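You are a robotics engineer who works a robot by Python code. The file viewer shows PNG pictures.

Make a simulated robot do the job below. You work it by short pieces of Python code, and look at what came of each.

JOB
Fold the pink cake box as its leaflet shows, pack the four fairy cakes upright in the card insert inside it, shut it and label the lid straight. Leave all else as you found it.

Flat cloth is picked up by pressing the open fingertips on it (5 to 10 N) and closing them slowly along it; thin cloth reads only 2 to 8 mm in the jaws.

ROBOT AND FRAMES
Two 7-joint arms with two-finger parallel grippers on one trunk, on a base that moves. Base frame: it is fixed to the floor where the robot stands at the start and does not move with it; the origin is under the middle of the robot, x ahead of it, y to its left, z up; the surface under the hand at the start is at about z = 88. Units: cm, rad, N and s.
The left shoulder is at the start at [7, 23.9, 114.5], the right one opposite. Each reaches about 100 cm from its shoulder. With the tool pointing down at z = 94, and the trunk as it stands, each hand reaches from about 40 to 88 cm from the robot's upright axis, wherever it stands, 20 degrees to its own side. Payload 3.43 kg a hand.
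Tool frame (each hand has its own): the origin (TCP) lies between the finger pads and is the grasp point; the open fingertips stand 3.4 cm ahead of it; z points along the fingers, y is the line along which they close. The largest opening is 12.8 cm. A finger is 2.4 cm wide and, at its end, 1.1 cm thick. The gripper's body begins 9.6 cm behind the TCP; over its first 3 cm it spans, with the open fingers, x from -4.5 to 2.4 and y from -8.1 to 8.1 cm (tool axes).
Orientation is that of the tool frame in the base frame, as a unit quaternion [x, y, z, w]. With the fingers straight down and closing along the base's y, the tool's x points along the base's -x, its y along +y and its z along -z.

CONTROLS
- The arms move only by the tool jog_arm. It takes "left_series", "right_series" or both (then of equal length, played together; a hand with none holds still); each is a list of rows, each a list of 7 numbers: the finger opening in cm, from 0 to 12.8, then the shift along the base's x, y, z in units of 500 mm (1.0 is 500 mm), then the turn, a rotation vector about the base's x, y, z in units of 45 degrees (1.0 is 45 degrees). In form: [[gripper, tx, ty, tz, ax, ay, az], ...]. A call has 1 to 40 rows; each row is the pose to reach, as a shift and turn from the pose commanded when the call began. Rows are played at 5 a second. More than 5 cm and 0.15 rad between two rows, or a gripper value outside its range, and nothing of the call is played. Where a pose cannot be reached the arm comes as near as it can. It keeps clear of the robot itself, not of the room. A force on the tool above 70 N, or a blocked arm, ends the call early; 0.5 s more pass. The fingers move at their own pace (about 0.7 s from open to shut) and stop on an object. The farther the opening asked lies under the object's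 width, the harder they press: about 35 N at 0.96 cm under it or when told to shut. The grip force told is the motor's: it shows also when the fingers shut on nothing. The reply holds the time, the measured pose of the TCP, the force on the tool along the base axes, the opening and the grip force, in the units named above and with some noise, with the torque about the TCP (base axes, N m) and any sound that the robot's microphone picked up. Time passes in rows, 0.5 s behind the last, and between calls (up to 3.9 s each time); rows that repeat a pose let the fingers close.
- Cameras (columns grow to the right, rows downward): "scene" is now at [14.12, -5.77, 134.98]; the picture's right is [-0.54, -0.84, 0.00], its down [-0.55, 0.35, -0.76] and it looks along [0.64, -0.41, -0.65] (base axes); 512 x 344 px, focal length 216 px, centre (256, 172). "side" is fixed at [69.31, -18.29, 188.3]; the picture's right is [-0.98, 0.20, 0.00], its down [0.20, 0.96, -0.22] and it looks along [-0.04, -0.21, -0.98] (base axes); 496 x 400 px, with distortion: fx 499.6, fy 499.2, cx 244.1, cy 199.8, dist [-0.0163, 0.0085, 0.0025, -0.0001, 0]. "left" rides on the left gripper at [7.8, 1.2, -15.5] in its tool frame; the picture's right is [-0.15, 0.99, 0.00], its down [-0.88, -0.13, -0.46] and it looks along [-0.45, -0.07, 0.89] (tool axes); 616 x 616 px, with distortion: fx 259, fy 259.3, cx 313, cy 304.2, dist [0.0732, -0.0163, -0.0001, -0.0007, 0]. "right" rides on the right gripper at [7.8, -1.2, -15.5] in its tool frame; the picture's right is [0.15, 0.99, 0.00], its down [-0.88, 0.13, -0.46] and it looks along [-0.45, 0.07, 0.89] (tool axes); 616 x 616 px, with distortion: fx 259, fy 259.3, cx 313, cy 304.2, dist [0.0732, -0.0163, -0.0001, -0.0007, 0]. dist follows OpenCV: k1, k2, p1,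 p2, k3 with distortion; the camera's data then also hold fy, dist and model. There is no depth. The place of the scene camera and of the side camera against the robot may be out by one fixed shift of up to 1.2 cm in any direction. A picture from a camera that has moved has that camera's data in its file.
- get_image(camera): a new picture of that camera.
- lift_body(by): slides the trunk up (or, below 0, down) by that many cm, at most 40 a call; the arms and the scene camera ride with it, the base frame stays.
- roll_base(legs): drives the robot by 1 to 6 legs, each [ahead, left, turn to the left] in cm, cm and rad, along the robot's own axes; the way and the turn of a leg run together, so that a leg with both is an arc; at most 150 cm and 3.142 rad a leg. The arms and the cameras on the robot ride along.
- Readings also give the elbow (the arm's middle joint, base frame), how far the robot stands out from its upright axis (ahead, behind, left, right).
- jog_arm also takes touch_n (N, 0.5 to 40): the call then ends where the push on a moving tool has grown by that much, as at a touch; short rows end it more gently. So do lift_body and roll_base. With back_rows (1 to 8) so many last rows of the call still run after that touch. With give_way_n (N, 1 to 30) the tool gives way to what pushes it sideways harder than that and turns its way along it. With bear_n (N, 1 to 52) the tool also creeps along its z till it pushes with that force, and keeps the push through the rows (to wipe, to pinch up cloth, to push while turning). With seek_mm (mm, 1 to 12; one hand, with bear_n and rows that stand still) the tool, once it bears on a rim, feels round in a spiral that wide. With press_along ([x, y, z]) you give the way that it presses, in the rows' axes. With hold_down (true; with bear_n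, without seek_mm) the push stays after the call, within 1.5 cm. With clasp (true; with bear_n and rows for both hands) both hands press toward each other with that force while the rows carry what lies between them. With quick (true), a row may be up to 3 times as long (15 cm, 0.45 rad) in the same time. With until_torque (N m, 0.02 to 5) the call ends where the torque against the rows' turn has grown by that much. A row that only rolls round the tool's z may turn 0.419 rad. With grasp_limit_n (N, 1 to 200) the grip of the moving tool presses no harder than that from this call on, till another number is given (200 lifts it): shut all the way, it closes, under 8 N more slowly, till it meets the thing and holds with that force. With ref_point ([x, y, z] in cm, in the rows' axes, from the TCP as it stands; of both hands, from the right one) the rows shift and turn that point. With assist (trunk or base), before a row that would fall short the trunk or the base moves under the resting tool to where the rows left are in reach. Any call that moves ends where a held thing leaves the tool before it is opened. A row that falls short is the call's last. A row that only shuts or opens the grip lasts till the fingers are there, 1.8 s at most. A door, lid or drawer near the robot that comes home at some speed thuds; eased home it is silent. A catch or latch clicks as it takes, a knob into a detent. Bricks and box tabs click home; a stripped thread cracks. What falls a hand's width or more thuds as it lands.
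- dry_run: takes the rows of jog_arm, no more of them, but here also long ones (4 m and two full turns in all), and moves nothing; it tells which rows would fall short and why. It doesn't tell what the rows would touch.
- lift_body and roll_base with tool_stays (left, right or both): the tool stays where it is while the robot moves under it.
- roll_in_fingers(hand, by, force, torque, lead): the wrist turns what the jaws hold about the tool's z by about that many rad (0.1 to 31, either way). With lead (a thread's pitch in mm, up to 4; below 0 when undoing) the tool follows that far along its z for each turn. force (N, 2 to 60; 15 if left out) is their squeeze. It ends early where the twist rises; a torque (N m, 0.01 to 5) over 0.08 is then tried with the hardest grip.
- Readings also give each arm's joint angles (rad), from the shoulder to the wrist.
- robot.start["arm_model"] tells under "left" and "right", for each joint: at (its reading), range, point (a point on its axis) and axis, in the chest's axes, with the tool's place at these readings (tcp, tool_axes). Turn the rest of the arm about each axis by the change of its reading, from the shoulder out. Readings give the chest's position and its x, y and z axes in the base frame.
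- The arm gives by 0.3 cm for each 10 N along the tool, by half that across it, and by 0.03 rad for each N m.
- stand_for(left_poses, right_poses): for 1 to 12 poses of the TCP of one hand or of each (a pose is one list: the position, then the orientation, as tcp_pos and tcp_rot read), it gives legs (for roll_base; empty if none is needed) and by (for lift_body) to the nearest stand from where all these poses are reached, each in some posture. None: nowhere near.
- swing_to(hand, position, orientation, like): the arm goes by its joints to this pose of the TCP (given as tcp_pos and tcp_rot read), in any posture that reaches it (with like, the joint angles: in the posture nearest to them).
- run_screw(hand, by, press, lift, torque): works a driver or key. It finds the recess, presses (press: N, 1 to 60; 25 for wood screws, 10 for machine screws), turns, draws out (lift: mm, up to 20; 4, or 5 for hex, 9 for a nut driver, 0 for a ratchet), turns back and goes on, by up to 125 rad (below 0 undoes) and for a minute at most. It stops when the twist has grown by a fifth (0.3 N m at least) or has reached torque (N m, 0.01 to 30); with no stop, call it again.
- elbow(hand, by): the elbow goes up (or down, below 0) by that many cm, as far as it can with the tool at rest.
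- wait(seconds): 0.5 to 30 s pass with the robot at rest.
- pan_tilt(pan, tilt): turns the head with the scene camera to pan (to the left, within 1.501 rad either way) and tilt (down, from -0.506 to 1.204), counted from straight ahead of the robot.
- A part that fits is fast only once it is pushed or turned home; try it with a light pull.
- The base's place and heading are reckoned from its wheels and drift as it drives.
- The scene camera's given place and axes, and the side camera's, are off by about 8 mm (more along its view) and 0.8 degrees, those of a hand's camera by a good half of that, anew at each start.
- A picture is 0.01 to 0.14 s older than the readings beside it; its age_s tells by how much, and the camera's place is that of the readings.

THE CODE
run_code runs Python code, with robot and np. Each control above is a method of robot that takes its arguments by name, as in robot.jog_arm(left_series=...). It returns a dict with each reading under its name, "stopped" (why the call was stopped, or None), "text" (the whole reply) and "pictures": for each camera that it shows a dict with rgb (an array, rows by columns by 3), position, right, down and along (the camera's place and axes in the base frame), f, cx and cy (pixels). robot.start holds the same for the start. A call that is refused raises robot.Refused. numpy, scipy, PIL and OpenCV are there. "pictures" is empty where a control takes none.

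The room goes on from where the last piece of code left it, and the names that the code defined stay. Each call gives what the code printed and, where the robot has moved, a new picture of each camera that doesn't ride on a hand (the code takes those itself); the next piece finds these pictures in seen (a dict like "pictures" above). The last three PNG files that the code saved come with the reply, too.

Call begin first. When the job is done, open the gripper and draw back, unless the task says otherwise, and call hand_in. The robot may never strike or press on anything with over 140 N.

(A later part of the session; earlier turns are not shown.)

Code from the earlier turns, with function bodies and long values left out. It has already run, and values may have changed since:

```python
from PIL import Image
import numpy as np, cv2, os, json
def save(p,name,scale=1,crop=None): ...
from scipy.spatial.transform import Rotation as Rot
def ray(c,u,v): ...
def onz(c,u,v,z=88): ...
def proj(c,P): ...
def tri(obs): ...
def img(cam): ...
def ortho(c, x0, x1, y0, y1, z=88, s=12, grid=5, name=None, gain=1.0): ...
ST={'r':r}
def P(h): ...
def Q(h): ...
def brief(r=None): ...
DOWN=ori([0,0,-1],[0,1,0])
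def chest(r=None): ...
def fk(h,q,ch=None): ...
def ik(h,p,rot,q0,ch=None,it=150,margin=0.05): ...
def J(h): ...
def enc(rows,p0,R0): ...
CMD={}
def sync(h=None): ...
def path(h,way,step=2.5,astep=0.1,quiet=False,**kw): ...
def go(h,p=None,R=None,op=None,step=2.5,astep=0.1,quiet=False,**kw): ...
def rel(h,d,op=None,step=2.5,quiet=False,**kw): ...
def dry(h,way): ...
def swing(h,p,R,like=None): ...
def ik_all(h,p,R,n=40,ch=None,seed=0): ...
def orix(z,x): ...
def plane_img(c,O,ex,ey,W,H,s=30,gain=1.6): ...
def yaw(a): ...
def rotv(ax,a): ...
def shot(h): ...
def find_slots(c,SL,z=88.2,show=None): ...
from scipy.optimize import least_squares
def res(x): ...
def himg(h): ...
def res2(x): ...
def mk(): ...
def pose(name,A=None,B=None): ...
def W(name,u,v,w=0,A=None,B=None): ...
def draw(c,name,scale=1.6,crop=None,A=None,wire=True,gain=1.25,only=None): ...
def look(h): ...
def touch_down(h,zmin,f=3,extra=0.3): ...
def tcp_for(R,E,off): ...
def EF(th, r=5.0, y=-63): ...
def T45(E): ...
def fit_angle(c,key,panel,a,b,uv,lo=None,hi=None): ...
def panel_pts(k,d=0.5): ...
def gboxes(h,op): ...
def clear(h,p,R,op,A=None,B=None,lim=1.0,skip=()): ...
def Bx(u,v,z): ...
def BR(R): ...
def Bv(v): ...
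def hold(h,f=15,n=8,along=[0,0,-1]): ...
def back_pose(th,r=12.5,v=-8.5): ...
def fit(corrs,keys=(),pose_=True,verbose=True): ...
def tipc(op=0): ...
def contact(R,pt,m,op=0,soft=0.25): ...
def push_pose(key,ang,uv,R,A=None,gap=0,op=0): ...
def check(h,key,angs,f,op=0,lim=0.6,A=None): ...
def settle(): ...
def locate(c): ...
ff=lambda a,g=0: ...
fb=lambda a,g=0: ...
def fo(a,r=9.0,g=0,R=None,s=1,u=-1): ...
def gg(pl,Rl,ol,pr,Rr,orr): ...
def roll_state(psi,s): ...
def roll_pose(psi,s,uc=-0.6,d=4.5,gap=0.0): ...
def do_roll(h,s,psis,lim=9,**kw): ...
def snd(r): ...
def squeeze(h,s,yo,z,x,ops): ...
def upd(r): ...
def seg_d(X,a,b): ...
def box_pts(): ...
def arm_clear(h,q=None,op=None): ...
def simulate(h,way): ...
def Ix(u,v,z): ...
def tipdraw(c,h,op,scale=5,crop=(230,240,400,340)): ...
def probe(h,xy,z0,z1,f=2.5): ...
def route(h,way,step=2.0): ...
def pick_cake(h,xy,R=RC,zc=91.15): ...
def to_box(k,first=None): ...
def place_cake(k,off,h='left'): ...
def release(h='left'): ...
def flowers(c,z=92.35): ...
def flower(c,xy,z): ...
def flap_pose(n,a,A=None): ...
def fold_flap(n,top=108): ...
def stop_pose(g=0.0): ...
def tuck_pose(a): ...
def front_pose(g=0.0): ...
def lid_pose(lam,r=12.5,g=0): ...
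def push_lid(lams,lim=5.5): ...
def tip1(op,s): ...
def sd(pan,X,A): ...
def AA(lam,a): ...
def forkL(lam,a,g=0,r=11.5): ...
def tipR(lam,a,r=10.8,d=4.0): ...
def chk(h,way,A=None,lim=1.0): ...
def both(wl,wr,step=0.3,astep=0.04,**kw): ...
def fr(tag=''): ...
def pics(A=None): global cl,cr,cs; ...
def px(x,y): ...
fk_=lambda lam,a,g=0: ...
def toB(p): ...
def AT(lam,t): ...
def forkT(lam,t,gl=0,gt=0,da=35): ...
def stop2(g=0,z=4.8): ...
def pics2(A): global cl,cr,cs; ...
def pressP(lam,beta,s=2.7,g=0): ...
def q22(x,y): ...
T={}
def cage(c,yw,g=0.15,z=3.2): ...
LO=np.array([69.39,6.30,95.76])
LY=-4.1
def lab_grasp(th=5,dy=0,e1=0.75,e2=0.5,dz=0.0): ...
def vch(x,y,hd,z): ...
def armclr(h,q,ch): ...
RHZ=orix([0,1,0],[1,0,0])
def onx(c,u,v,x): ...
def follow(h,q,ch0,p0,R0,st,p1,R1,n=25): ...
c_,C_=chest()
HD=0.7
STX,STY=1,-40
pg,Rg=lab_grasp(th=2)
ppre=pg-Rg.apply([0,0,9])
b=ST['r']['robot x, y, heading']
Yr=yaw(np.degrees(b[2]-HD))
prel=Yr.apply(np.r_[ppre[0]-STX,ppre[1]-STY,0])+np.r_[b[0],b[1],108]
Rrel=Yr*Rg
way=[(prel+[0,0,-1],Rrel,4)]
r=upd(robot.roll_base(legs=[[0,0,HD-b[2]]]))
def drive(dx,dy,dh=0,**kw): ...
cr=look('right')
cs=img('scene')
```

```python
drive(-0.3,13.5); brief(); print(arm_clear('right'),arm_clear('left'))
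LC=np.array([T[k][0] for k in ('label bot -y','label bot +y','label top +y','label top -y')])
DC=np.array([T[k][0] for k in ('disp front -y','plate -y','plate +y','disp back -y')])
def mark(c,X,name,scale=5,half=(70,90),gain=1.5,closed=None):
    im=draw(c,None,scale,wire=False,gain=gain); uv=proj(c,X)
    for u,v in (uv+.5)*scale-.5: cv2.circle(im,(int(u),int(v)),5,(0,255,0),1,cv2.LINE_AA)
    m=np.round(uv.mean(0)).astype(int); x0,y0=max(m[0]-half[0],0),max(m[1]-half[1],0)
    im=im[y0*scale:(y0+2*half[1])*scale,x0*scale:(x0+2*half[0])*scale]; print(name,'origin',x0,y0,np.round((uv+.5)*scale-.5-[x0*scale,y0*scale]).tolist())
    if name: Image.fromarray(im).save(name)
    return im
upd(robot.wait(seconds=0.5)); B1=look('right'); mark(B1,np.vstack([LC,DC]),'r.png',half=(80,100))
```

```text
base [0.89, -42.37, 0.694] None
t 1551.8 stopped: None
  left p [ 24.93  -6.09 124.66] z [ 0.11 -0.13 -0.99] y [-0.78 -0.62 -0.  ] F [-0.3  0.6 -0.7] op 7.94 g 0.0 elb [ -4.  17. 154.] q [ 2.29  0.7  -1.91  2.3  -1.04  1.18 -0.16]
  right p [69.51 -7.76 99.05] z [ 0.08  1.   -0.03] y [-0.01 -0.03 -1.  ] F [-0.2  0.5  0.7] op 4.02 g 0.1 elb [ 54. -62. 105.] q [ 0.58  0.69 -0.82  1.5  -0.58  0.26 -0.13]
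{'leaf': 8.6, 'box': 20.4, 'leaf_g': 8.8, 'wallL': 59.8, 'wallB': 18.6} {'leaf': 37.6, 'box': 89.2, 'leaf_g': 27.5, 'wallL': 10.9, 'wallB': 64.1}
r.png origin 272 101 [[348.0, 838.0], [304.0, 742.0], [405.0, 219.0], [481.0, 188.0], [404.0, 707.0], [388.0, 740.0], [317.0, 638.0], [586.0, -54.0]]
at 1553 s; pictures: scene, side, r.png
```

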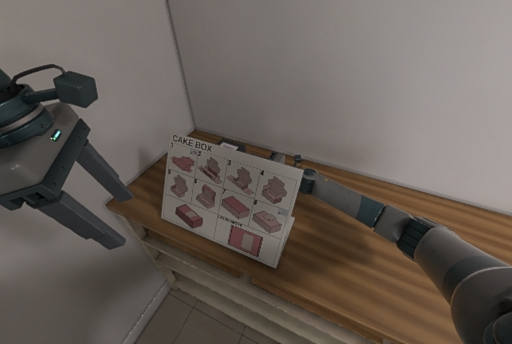

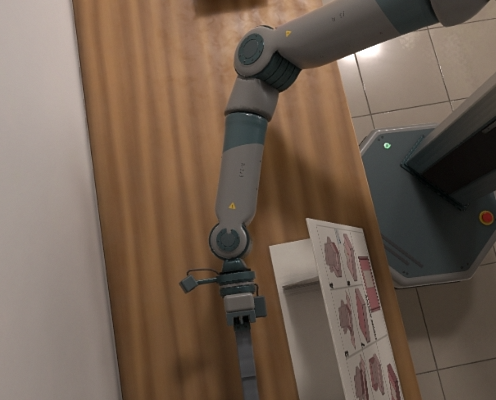

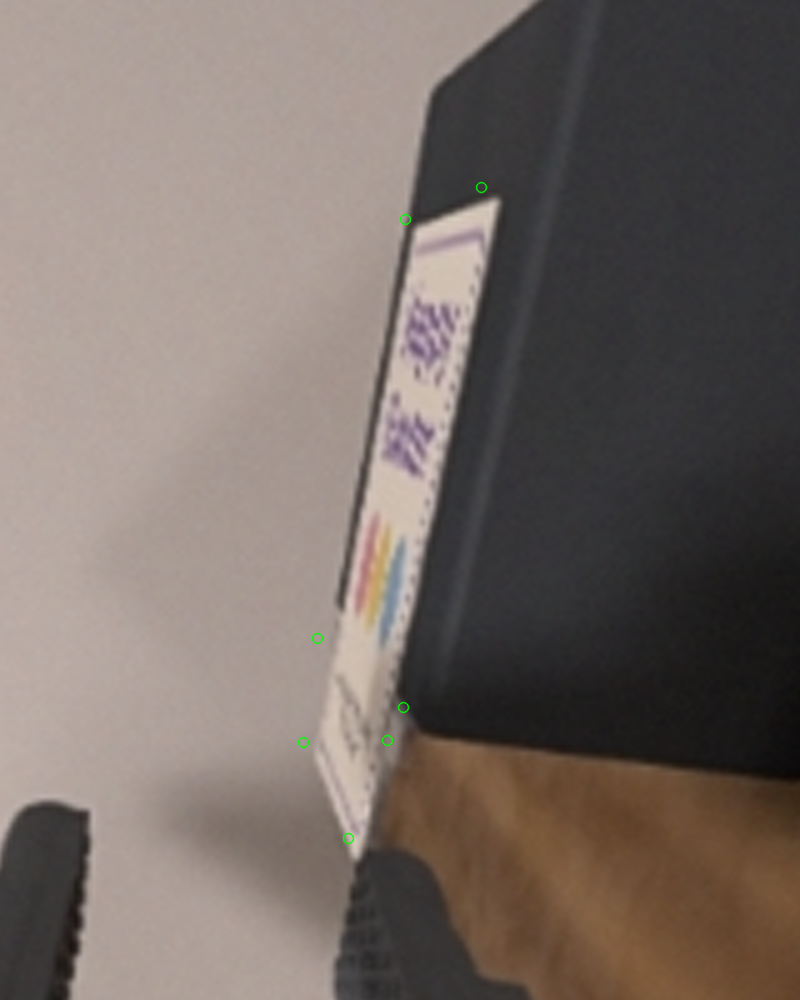

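```python
route('right',[(CMD['right'][0]+[0.5,0,5.5],None,6)]); upd(robot.wait(seconds=0.6)); print(arm_clear('right'))
B2=look('right'); mark(B2,np.vstack([LC,DC[:3]]),'r.png',half=(80,100))
```

```text
{'leaf': 6.7, 'box': 21.3, 'leaf_g': 6.8, 'wallL': 59.6, 'wallB': 18.2}
r.png origin 318 130 [[369.0, 752.0], [276.0, 646.0], [415.0, 145.0], [562.0, 134.0], [458.0, 632.0], [430.0, 661.0], [290.0, 544.0]]
at 1555 s; pictures: scene, side, r.png
```

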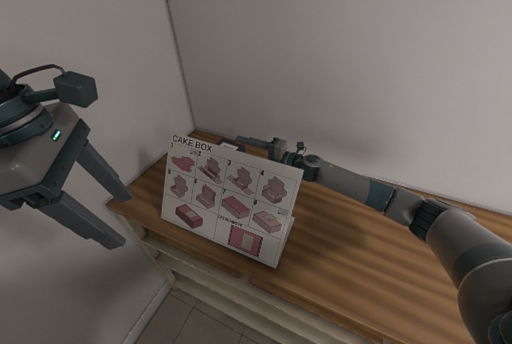

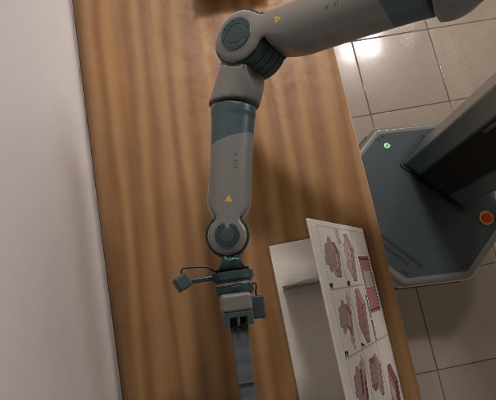

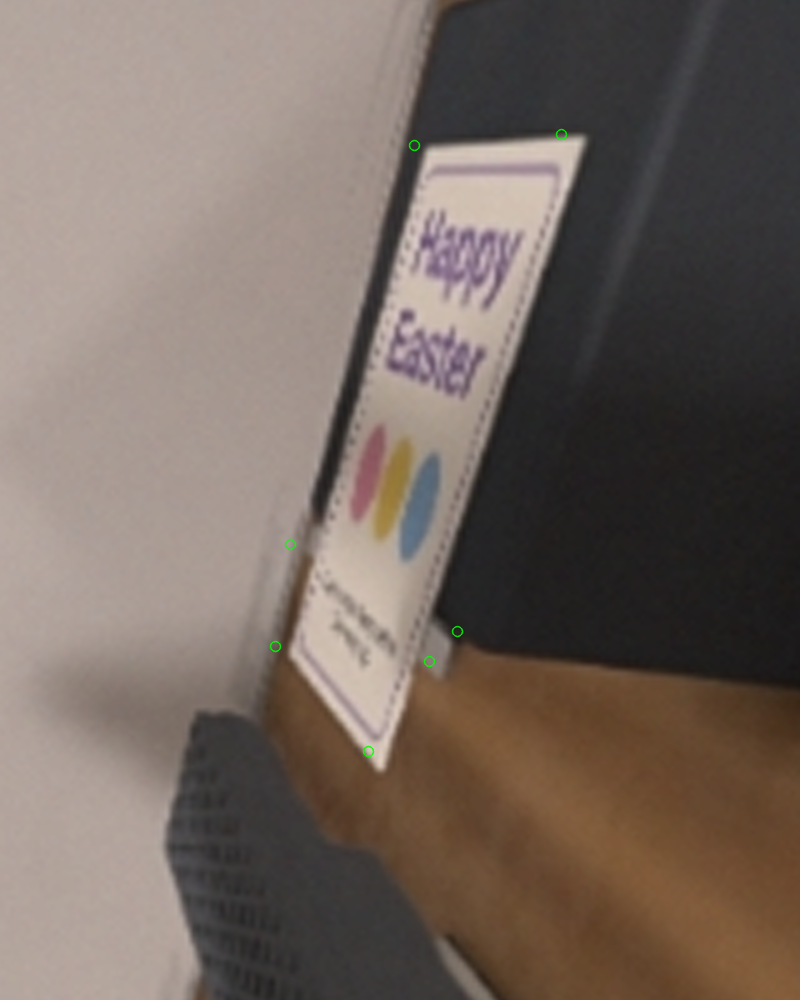

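```python
LW,LL=7.65,11.42
LM=np.array([[0,-LW/2,0],[0,LW/2,0],[LL,LW/2,0],[LL,-LW/2,0]])
def z5(o,p,s=5): return ((p[0]+.5)/s-.5+o[0],(p[1]+.5)/s-.5+o[1])
obs=[(B1,[z5((272,101),p) for p in ((358,863),(314,757),(414,226),(500,197))]),(B2,[z5((318,130),p) for p in ((383,773),(289,654),(426,146),(587,135))])]
def fitlab(obs,x0,full=False):
    def f(x):
        R_=Rot.from_euler('ZYX',[x[3],x[4],x[5]] if full else [x[3],0,0],degrees=True); X=R_.apply(LM)+x[:3]
        return np.concatenate([(proj(c,X)[i]-np.array(q)) for c,uv in obs for i,q in enumerate(uv) if q is not None])
    s=least_squares(f,x0); print(np.round(s.x,2),'rms px',round(float(np.sqrt(np.mean(s.fun**2))),2)); return s.x
x=fitlab(obs,np.r_[LO,LY]); fitlab(obs,np.r_[LO,LY,0,0],True)
LO=x[:3]; LY=x[3]
print(onz(B2,*z5((318,130),(444,680)),LO[2]), yaw(-LY).apply(onz(B2,*z5((318,130),(444,680)),LO[2])-LO))
pg,Rg=lab_grasp(th=2,e1=0.7,e2=0.6); p1=pg-Rg.apply([0,0,7.5]); print(pg,p1)
path('right',[(p1+[0,0,3],Rg,3.0)],step=1,quiet=True); r=go('right',p1,Rg,3.0,step=0.4,touch_n=4); print(arm_clear('right'))
upd(robot.wait(seconds=0.6)); B3=look('right'); mark(B3,yaw(LY).apply(LM)+LO,'r.png',half=(90,110))
```

```text
[69.22  5.59 95.62 -4.66] rms px 0.62
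[69.22  5.6  95.6  -4.76 -0.21  0.26] rms px 0.6
[71.339  0.191 95.619] [ 2.547 -5.208  0.   ]
[69.694  2.743 95.738] [69.085 -4.727 95.999]
t 1559.1 stopped: None
  left p [ 24.87  -5.97 124.51] z [ 0.11 -0.13 -0.99] y [-0.78 -0.62 -0.  ] F [ 0.8 -0.3  0.3] op 7.94 g 0.0 elb [ -4.  17. 154.] q [ 2.29  0.7  -1.91  2.3  -1.04  1.18 -0.16]
  right p [69.04 -4.71 96.02] z [ 0.08  1.   -0.04] y [ 0.   -0.04 -1.  ] F [-0.2  0.2  0.4] op 3.01 g 0.0 elb [ 53. -59. 102.] q [ 0.58  0.59 -0.8   1.39 -0.6   0.29 -0.19]
  ! right joints allow a turn about the tool's z of: [4.538, -3.142]
{'leaf': 7.8, 'box': 23.5, 'leaf_g': 9.8, 'wallL': 56.6, 'wallB': 19.2}
r.png origin 236 81 [[405.0, 961.0], [387.0, 843.0], [478.0, 240.0], [537.0, 168.0]]
at 1560 s; pictures: scene, side, r.png
```

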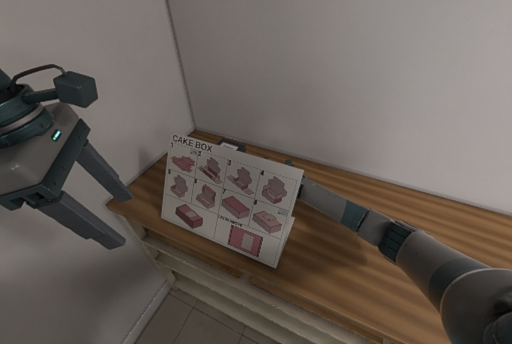

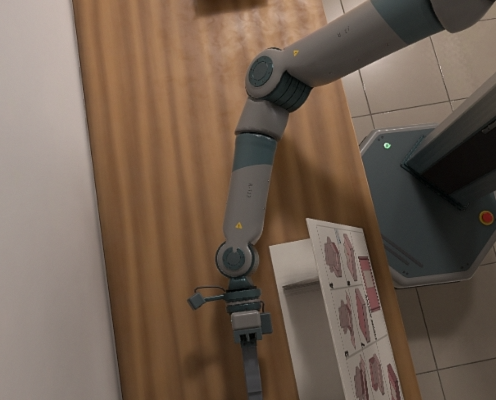

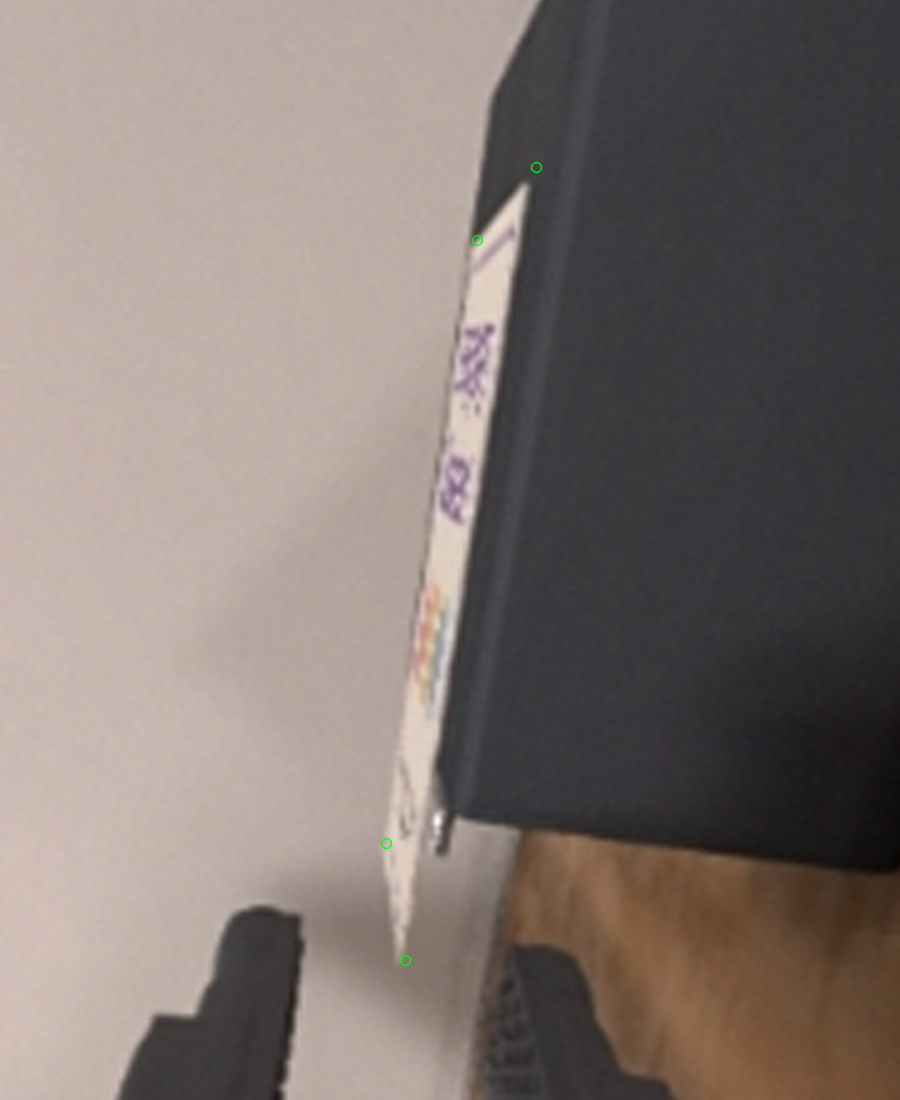

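```python
obs.append((B3,[z5((236,81),p) for p in ((399,966),(385,845),(476,239),(528,181))]))
x=fitlab(obs,np.r_[LO,LY]); LO=x[:3]; LY=x[3]
pg,Rg=lab_grasp(th=2,e1=0.7,e2=0.5,dz=0.05); print(pg)
r=go('right',pg,Rg,3.0,step=0.4,touch_n=3); print(arm_clear('right'))
upd(robot.wait(seconds=0.6)); B4=look('right'); mark(B4,yaw(LY).apply(LM)+LO,'r.png',half=(90,140),scale=4)
```

```text
[69.19  5.61 95.65 -5.09] rms px 0.78
[69.627  2.659 95.822]
t 1564.5 stopped: None
  left p [ 24.85  -5.93 124.5 ] z [ 0.11 -0.13 -0.99] y [-0.78 -0.62 -0.  ] F [-0.7  0.2  0.1] op 7.94 g 0.0 elb [ -4.  17. 154.] q [ 2.29  0.7  -1.91  2.3  -1.04  1.18 -0.16]
  right p [69.52  2.66 95.78] z [ 0.09  1.   -0.04] y [-0.   -0.04 -1.  ] F [-0.9  0.   1.5] op 3.01 g 0.0 elb [ 53. -51. 102.] q [ 0.68  0.44 -0.84  1.2  -0.62  0.3  -0.21]
  ! right joints allow a turn about the tool's z of: [4.538, -3.142]
{'leaf': 4.5, 'box': 31.0, 'leaf_g': 10.0, 'wallL': 49.2, 'wallB': 18.9}
r.png origin 242 54 [[305.0, 1030.0], [285.0, 866.0], [384.0, 238.0], [474.0, 111.0]]
at 1566 s; pictures: scene, side, r.png
```

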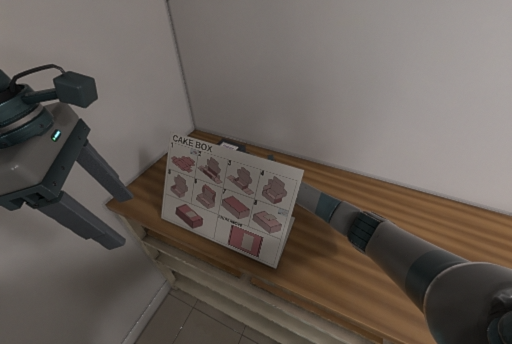

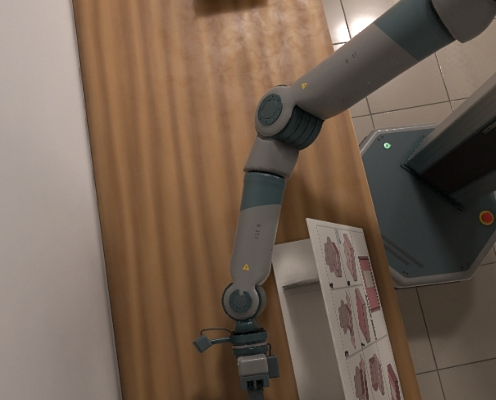

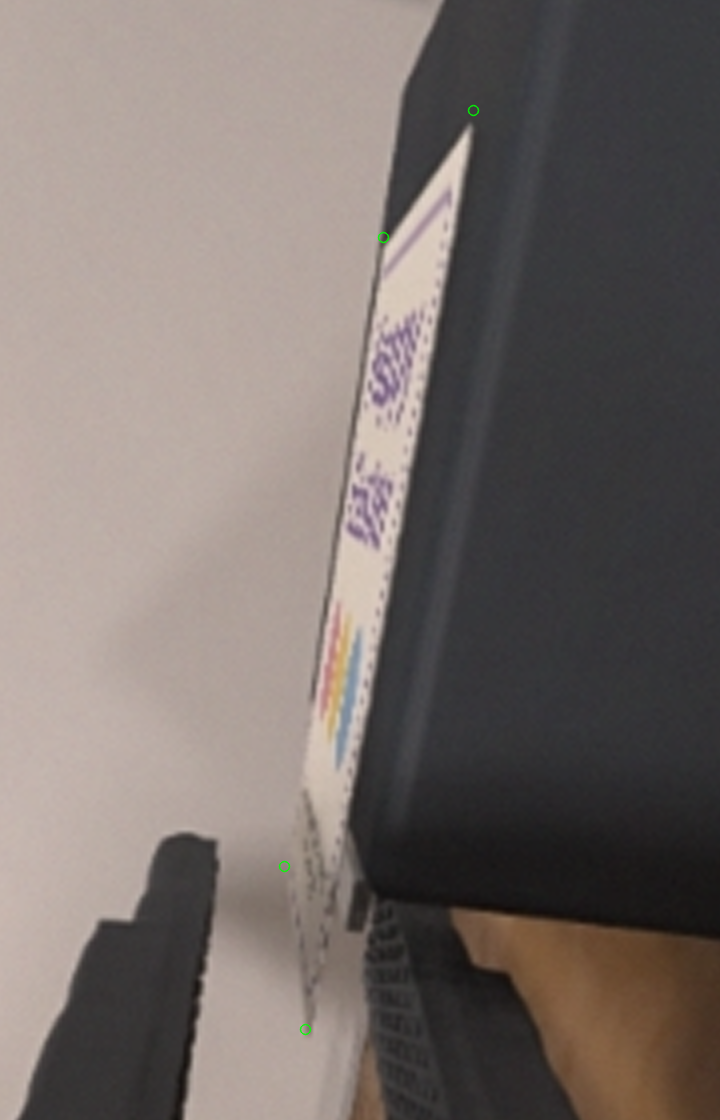

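```python
path('right',[(None,None,2.2)]*2+[(None,None,1.4)]*2+[(None,None,0.7)]*3,quiet=True,grasp_limit_n=15); fr('0.7'); print(ST['r']['right_opening'])
path('right',[(None,None,0)]*7,quiet=True); fr('shut'); print(ST['r']['text'])
B5=look('right'); mark(B5,yaw(LY).apply(LM)+LO,'r.png',half=(90,140),scale=4)
```

```text
0.7 L [ 0.3 -0.9  0.8] R [-1.2  1.4  1. ] None
0.92
shut L [-0.3 -0.9  0. ] R [0.2 0.3 0. ] None
time: 1569.5
left_tcp_pos: [24.85, -5.94, 124.51]
left_tcp_rot: [0.897, -0.434, 0.078, 0.037]
left_wrist_force: [-0.3, -0.9, 0.0]
left_mean force: [0.3, -0.01, 0.03]
left_moment: [0.01, -0.05, 0.01]
left_opening: 7.94
left_grasp_force: 0.1
left_joint angles: [2.29, 0.7, -1.911, 2.299, -1.038, 1.173, -0.161]
left_elbow: [-4.48, 17.36, 153.94]
right_tcp_pos: [69.55, 2.65, 95.76]
right_tcp_rot: [0.719, -0.031, 0.03, -0.693]
right_wrist_force: [0.2, 0.3, 0.0]
right_mean force: [0.13, -0.04, -0.25]
right_moment: [-0.04, -0.01, 0.0]
right_opening: 0.0
right_grasp_force: 33.8
right_joint angles: [0.681, 0.436, -0.833, 1.192, -0.621, 0.307, -0.213]
right_elbow: [52.57, -51.25, 102.41]
right joints allow a turn about the tool's z of: [4.538, -3.142]
trunk travel left (down, up): [-80.0, 14.0]
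robot x, y, heading: [0.89, -42.37, 0.694]
stands out: [84.5, 29.9, 57.0, 48.6]
chest position: [1.56, -41.6, 131.96]
chest axes: [[0.7684, 0.64, -0.0039], [-0.64, 0.7684, -0.0001], [0.0029, 0.0026, 1.0]]
head pan, tilt: [-0.3, 0.75]
r.png origin 243 55 [[306.0, 1029.0], [285.0, 864.0], [384.0, 236.0], [474.0, 109.0]]
at 1570 s; pictures: scene, side, r.png
```

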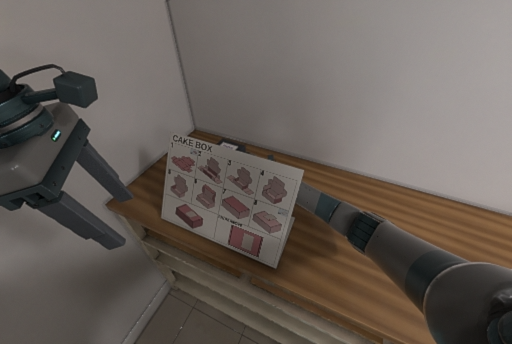

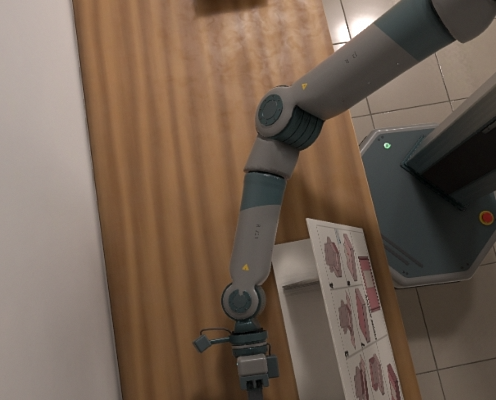

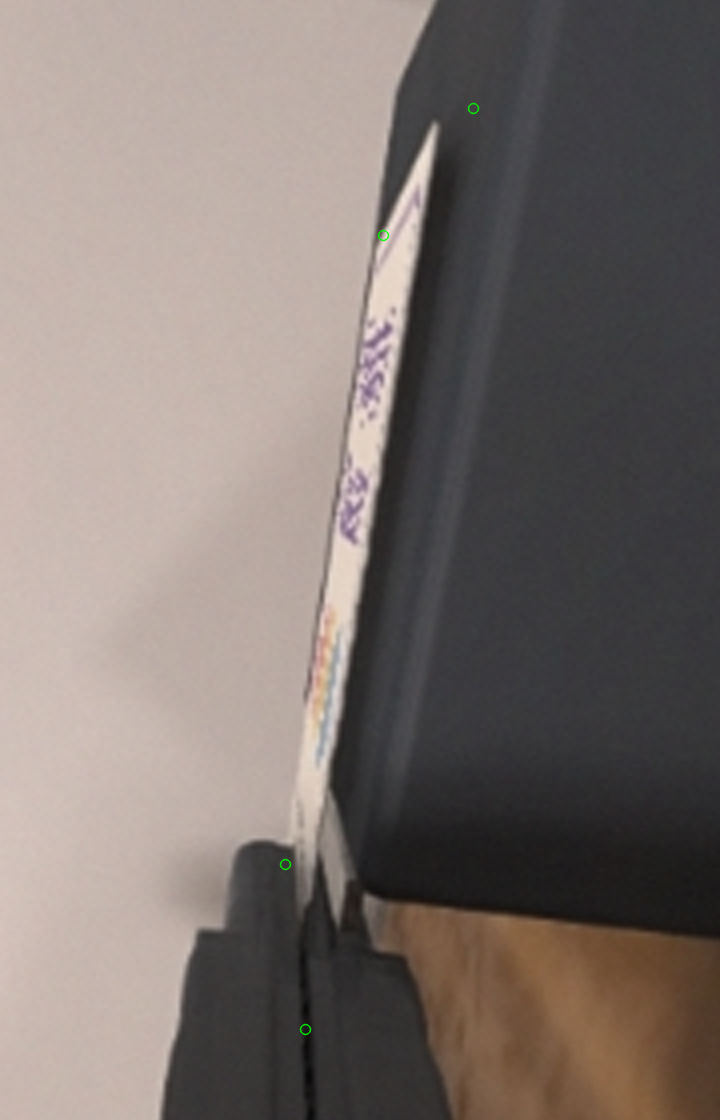

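```python
r=rel('right',[-0.2,0,0.8],step=0.15,quiet=True,touch_n=6); fr('up0.8')
if not r['stopped']:
    r=rel('right',[0,0,2.4],step=0.4,quiet=True,touch_n=6); fr('up3')
upd(robot.wait(seconds=0.6)); brief(); print(arm_clear('right'))
B6=look('right'); draw(B6,'r.png',scale=3,crop=(200,20,500,360),wire=False,gain=1.5)
```

```text
up0.8 L [ 0.2 -0.2  0.4] R [-0.1  0.2  1.2] None
up3 L [0.4 0.2 0.5] R [-0.9  0.5  0.1] None
t 1574.0 stopped: None
  left p [ 24.85  -5.95 124.51] z [ 0.11 -0.13 -0.99] y [-0.78 -0.62 -0.  ] F [ 0.9  0.2 -0.7] op 7.94 g 0.0 elb [ -4.  17. 154.] q [ 2.29  0.7  -1.91  2.3  -1.04  1.17 -0.16]
  right p [69.54  2.63 98.95] z [ 0.09  1.   -0.04] y [-0.   -0.04 -1.  ] F [-0.2 -0.1  0.4] op 0.0 g 33.2 elb [ 55. -52. 104.] q [ 0.73  0.49 -0.91  1.28 -0.62  0.23 -0.13]
{'leaf': 4.3, 'box': 30.4, 'leaf_g': 8.5, 'wallL': 49.2, 'wallB': 18.9}
at 1575 s; pictures: scene, side, r.png
```

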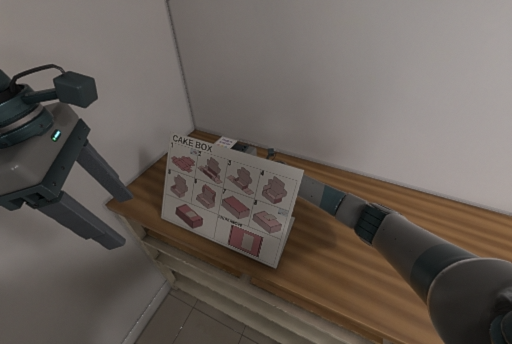

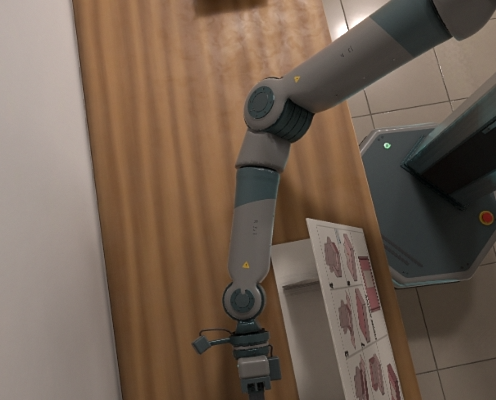

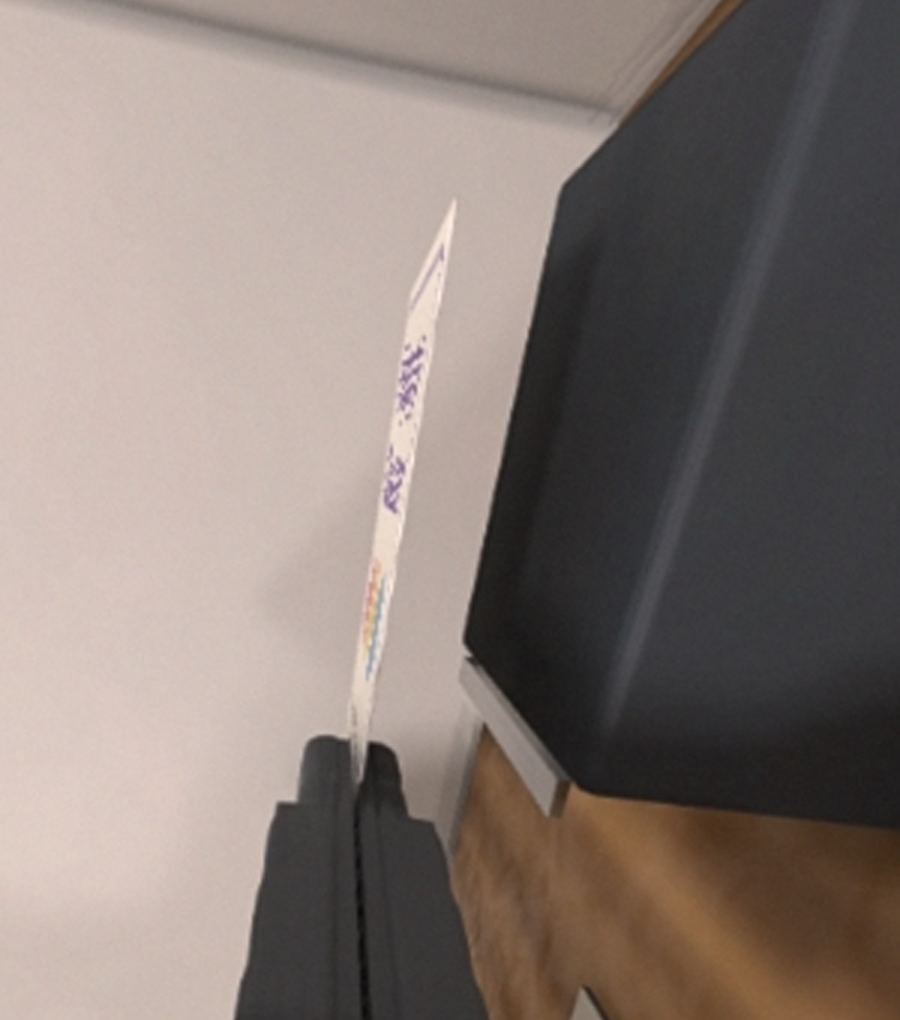

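```python
route('right',[(CMD['right'][0]+[0,-9,0],None)],step=1)
drive(0,-14); print(arm_clear('right'),ST['r']['right_elbow'])
upd(robot.lift_body(by=9)); sync(); print(arm_clear('right'),P('right'),ST['r']['right_elbow'])
drive(-3.5,-42); print(arm_clear('right'))
b=ST['r']['robot x, y, heading']; r=upd(robot.roll_base(legs=[[0,0,-b[2]]])); sync(); print(r['robot x, y, heading'],r['stopped'])
upd(robot.pan_tilt(pan=0,tilt=0.85))
way=[([52,-110,112],RHZ,0)]; print(dry('right',way)); simulate('right',way); route('right',way,step=1.5)
upd(robot.lift_body(by=-6)); sync(); brief()
B7=look('right'); draw(B7,'r.png',scale=3,crop=(200,20,500,360),wire=False,gain=1.2)
```

```text
base [1.14, -56.49, 0.691] None
{'leaf': 11.9, 'box': 8.9, 'leaf_g': 8.9, 'wallL': 72.4, 'wallB': 18.9} [54.43, -74.97, 104.18]
{'leaf': 7.9, 'box': 15.0, 'leaf_g': 6.5, 'wallL': 72.4, 'wallB': 18.9} [ 69.53 -20.38 107.88] [54.31, -74.78, 113.03]
base [-1.45, -99.22, 0.698] None
{'leaf': 43.6, 'box': 7.3, 'leaf_g': 30.3, 'wallL': 114.5, 'wallB': 21.7}
[-1.66, -99.25, 0.003] None
every row is in reach
sim {'leaf': 90.3, 'box': 14.7, 'leaf_g': 76.3, 'wallL': 99, 'wallB': 29.8} err 0.0 q [ 0.59  0.84 -0.93  1.7  -0.54  0.89 -0.11] elb [  25. -153.  117.]
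t 1592.1 stopped: None
  left p [ 39.71 -86.25 127.56] z [-0.   -0.17 -0.99] y [-1.    0.02 -0.  ] F [ 0.2 -0.3  0.1] op 7.94 g 0.1 elb [ 32. -50. 157.] q [ 2.28  0.7  -1.91  2.3  -1.04  1.17 -0.16]
  right p [  51.91 -109.78  106.12] z [0. 1. 0.] y [-0.  0. -1.] F [ 1.2 -0.7 -0.1] op 0.0 g 33.6 elb [  24. -153.  111.] q [ 0.59  0.84 -0.93  1.72 -0.54  0.87 -0.1 ]
at 1593 s; pictures: scene, side, r.png
```

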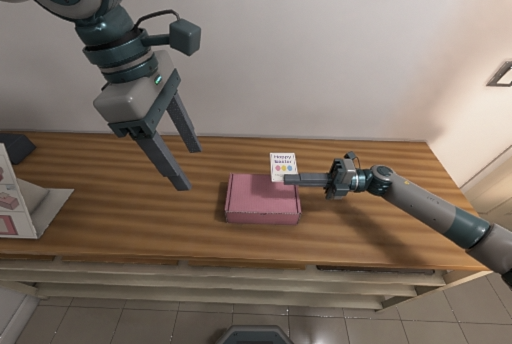

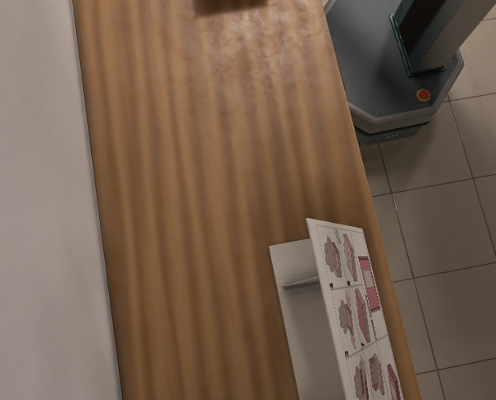

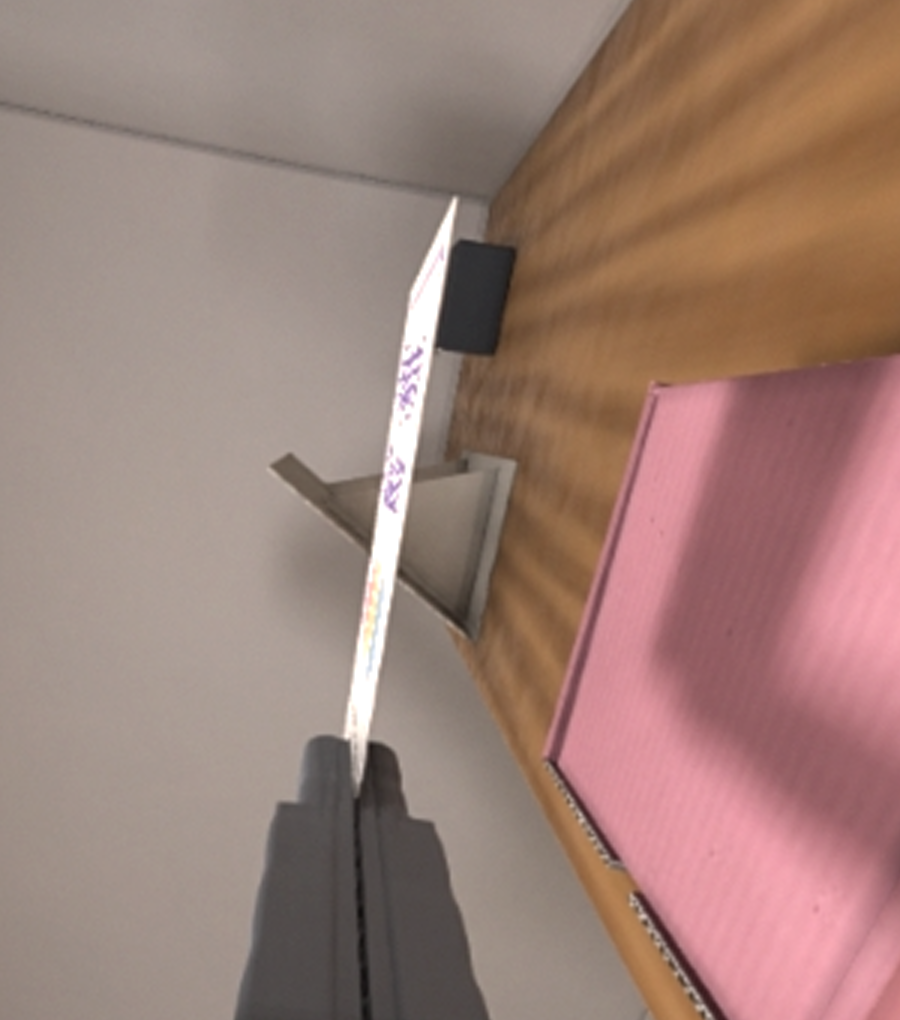

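```python
route('right',[([50.5,-105.5,101.5],RHZ)],step=1)
way=[([50,-92,122],yaw(45)*DOWN,12.8),([60,-100,113],DOWN,12.8)]
print(dry('left',way)); simulate('left',way); print(gg(np.array(way[-1][0]),DOWN,12.8,*CMD['right'],0))
route('left',way); upd(robot.wait(seconds=0.6)); C1=look('left'); PR1=(P('right'),Q('right'))
route('left',[([56,-94,110],yaw(-60)*DOWN if False else yaw(75)*DOWN,12.8)]); upd(robot.wait(seconds=0.6)); C2=look('left'); PR2=(P('right'),Q('right'))
draw(C1,'l.png',scale=3,crop=(130,40,500,340),wire=False,gain=1.0); draw(C2,'r.png',scale=3,crop=(130,0,500,340),wire=False,gain=1.0)
```

```text
every row is in reach
sim {'leaf': 41.9, 'box': 28.1, 'leaf_g': 56.3, 'wallL': 80.8, 'wallB': 26.0} err 0.0 q [ 1.79  0.19 -1.86  1.52 -1.33  1.34 -1.88] elb [ 47. -70. 143.]
(9.2, 'lefttip-', 'fin-')
at 1604 s; pictures: scene, side, l.png, r.png
```

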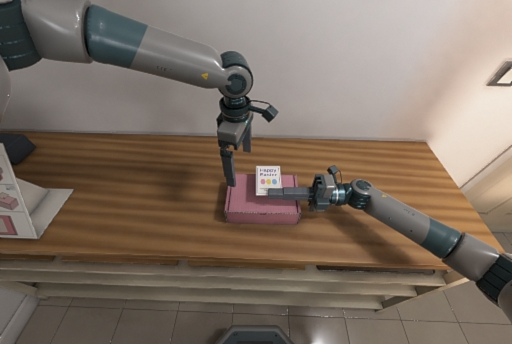

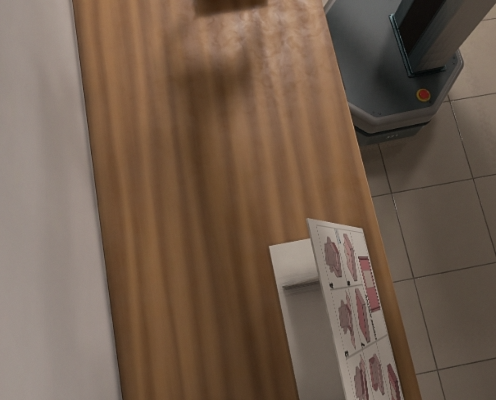

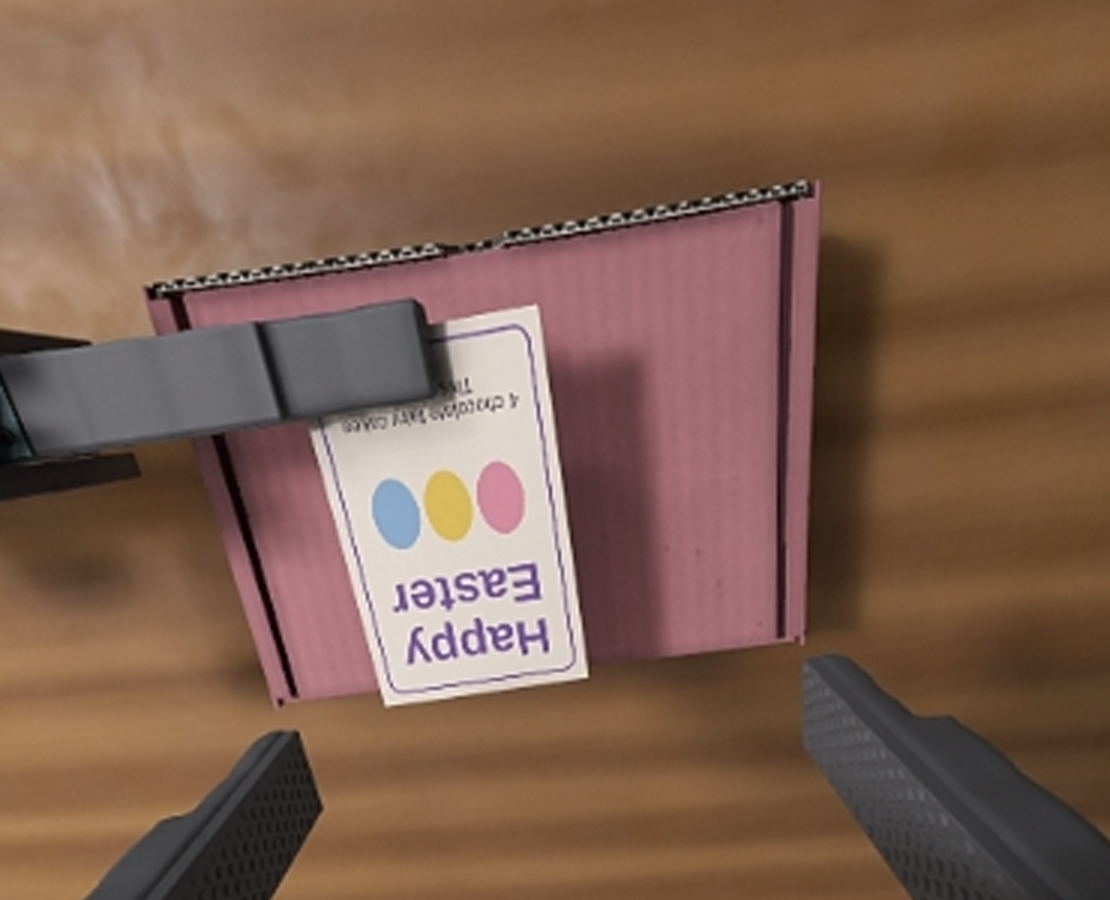

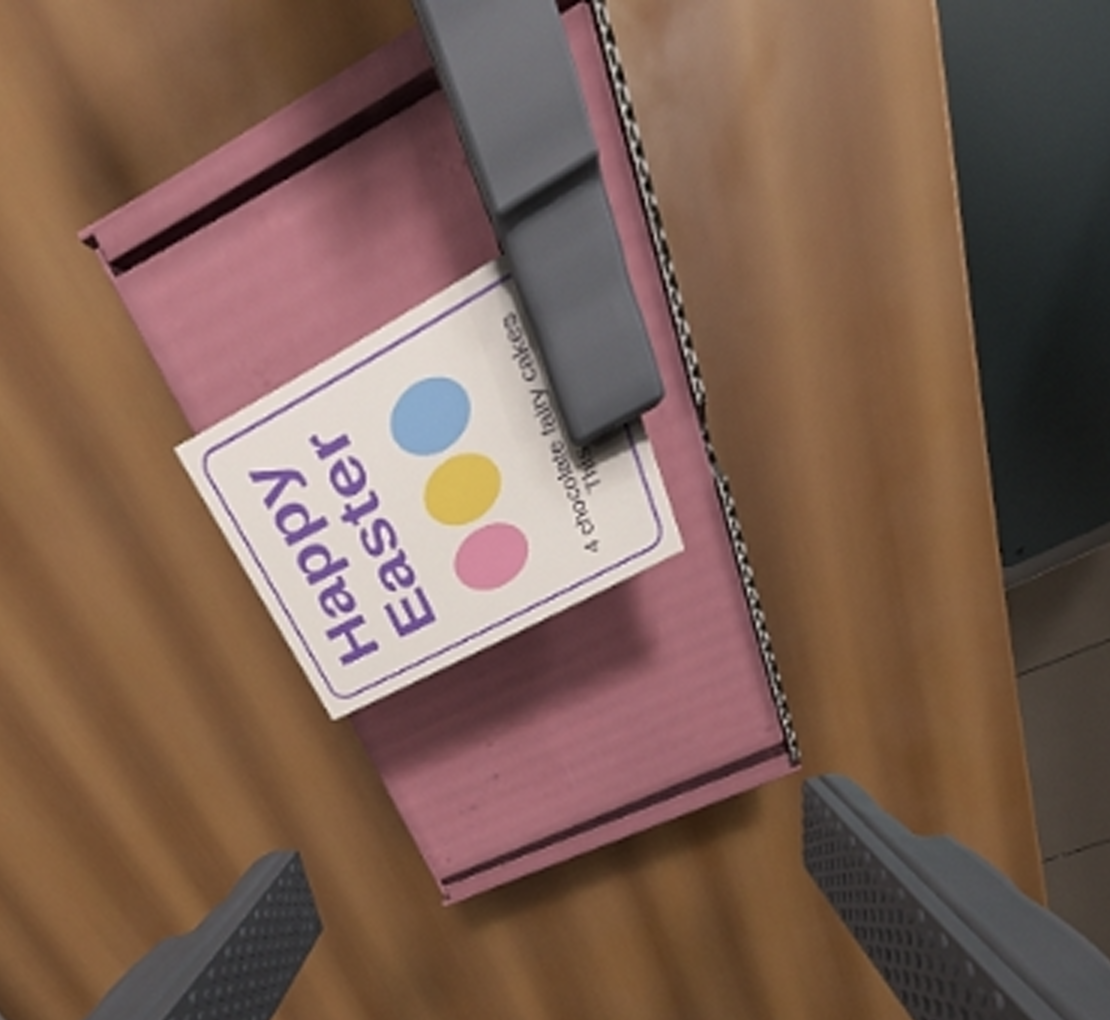

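```python
a=lambda x,y: z5((130,40),(x,y),3); b_=lambda x,y: z5((130,0),(x,y),3)
np.set_printoptions(precision=2,suppress=True)
TT={}
for k,(p,q) in {'lab BL':((538,305),(683,549)),'lab TL':((588,678),(334,721)),'lab TR':((386,708),(175,449)),'box FL':((820,181),(802,767)),'box BL':((804,644),(445,907)),'box BR':((276,707),(79,235)),'lid FL':((779,201),(784,741)),'lid BL':((777,638),(442,881)),'lid BR':((299,698),(116,275))}.items():
    TT[k]=tri([(C1,*a(*p)),(C2,*b_(*q))]); print(k,TT[k][0],np.round(TT[k][1][0],2))
print('box FR',onz(C1,*a(143,286),TT['box FL'][0][2]),'lid FR',onz(C1,*a(181,294),TT['lid FL'][0][2]))
xl=fitlab([(C1,[None,a(538,305),a(588,678),a(386,708)]),(C2,[None,b_(683,549),b_(334,721),b_(175,449)])],np.r_[49.8,-102.6,101.5,0,0,0],True)
print(PR1[0],PR2[0],CMD['right'][0], (PR1[1]*RHZ.inv()).as_rotvec(degrees=True),(PR2[1]*RHZ.inv()).as_rotvec(degrees=True))
print(np.linalg.norm(TT['lab BL'][0]-TT['lab TL'][0]),np.linalg.norm(TT['lab TR'][0]-TT['lab TL'][0]))
```

```text
lab BL [ 49.63 -98.82  99.36] 0.01
lab TL [ 61.69 -98.69 100.03] 0.01
lab TR [  62.07 -106.88   99.19] 0.02
box FL [ 47.31 -88.91  94.75] 0.05
box BL [ 63.35 -89.08  94.77] 0.01
box BR [  63.24 -113.51   93.73] 0.02
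lid FL [ 47.66 -90.27  94.83] 0.02
lid BL [ 62.95 -90.21  94.61] 0.0
lid BR [  63.09 -112.56   93.09] 0.08
box FR [  46.97 -112.68   94.75] lid FR [  47.36 -111.42   94.83]
[  49.84 -102.73  100.74    0.72   -3.16    0.51] rms px 0.7
[  50.44 -105.54  101.29] [  50.44 -105.52  101.29] [  50.5 -105.5  101.5] [-0.   -0.24  0.08] [-0.   -0.24  0.08]
12.074434873649972 8.235873547372583
at 1604 s; pictures: none, as the robot has not moved
```

```python
ZR=95.55
p1={'lab BL':(538,305),'lab TL':(588,678),'lab TR':(386,708),'box FL':(820,181),'box BL':(804,644),'box BR':(276,707),'box FR':(143,286),'lid FL':(779,201),'lid BL':(777,638),'lid BR':(299,698),'lid FR':(181,294)}
p2={'lab BL':(683,549),'lab TL':(334,721),'lab TR':(175,449),'box FL':(802,767),'box BL':(445,907),'box BR':(79,235),'lid FL':(784,741),'lid BL':(442,881),'lid BR':(116,275)}
def zof(k): return 101.33 if k.startswith('lab') else (95.1 if k.startswith('lid F') else ZR)
M1={k:onz(C1,*a(*v),zof(k)) for k,v in p1.items()}; M2={k:onz(C2,*b_(*v),zof(k)) for k,v in p2.items()}
for k in M1: print(k,M1[k],M2.get(k))
def rect(M,pre):
    FL,BL,BR_,FR=[M[pre+k] for k in (' FL',' BL',' BR',' FR')]
    c=(FL+BL+BR_+FR)/4; ev=(FL+BL-FR-BR_)/2; eu=(BL+BR_-FL-FR)/2
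    print(pre,c,'size',np.linalg.norm(eu).round(2),np.linalg.norm(ev).round(2),'yaw',np.degrees(np.arctan2(eu[1],eu[0])).round(2),np.degrees(np.arctan2(-ev[0],ev[1])).round(2)); return c
rect(M1,'box'); rect(M1,'lid')
for M in (M1,M2):
    e=M['lab TL']-M['lab BL']; f=M['lab TL']-M['lab TR']; print('label',np.linalg.norm(e).round(2),np.linalg.norm(f).round(2),np.degrees(np.arctan2(e[1],e[0])).round(2),np.degrees(np.arctan2(-f[0],f[1])).round(2),(M['lab BL']+M['lab TR'])/2)
o=ortho(C1,44,68,-116,-86,z=ZR,s=30,grid=2); save(o,'o.png')
```

```text
lab BL [ 49.79 -98.8  101.33] [ 49.86 -99.03 101.33]
lab TL [ 61.23 -98.69 101.33] [ 61.24 -98.84 101.33]
lab TR [  61.34 -106.28  101.33] [  61.29 -106.45  101.33]
box FL [ 47.47 -89.12  95.55] [ 47.4  -89.26  95.55]
box BL [ 63.08 -89.3   95.55] [ 63.09 -89.4   95.55]
box BR [  62.65 -112.74   95.55] [  62.61 -112.82   95.55]
box FR [  47.09 -112.35   95.55] None
lid FL [ 47.71 -90.33  95.1 ] [ 47.69 -90.38  95.1 ]
lid BL [ 62.64 -90.44  95.55] [ 62.64 -90.55  95.55]
lid BR [  62.38 -111.6    95.55] [  62.23 -111.73   95.55]
lid FR [  47.4  -111.32   95.1 ] None
box [  55.07 -100.88   95.55] size 15.59 23.33 yaw -1.05 -0.98
lid [  55.03 -100.92   95.32] size 14.96 21.08 yaw -0.76 -0.78
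label 11.44 7.59 0.56 0.8 [  55.56 -102.54  101.33]
label 11.39 7.61 0.95 0.4 [  55.57 -102.74  101.33]
at 1604 s; pictures: o.png
```

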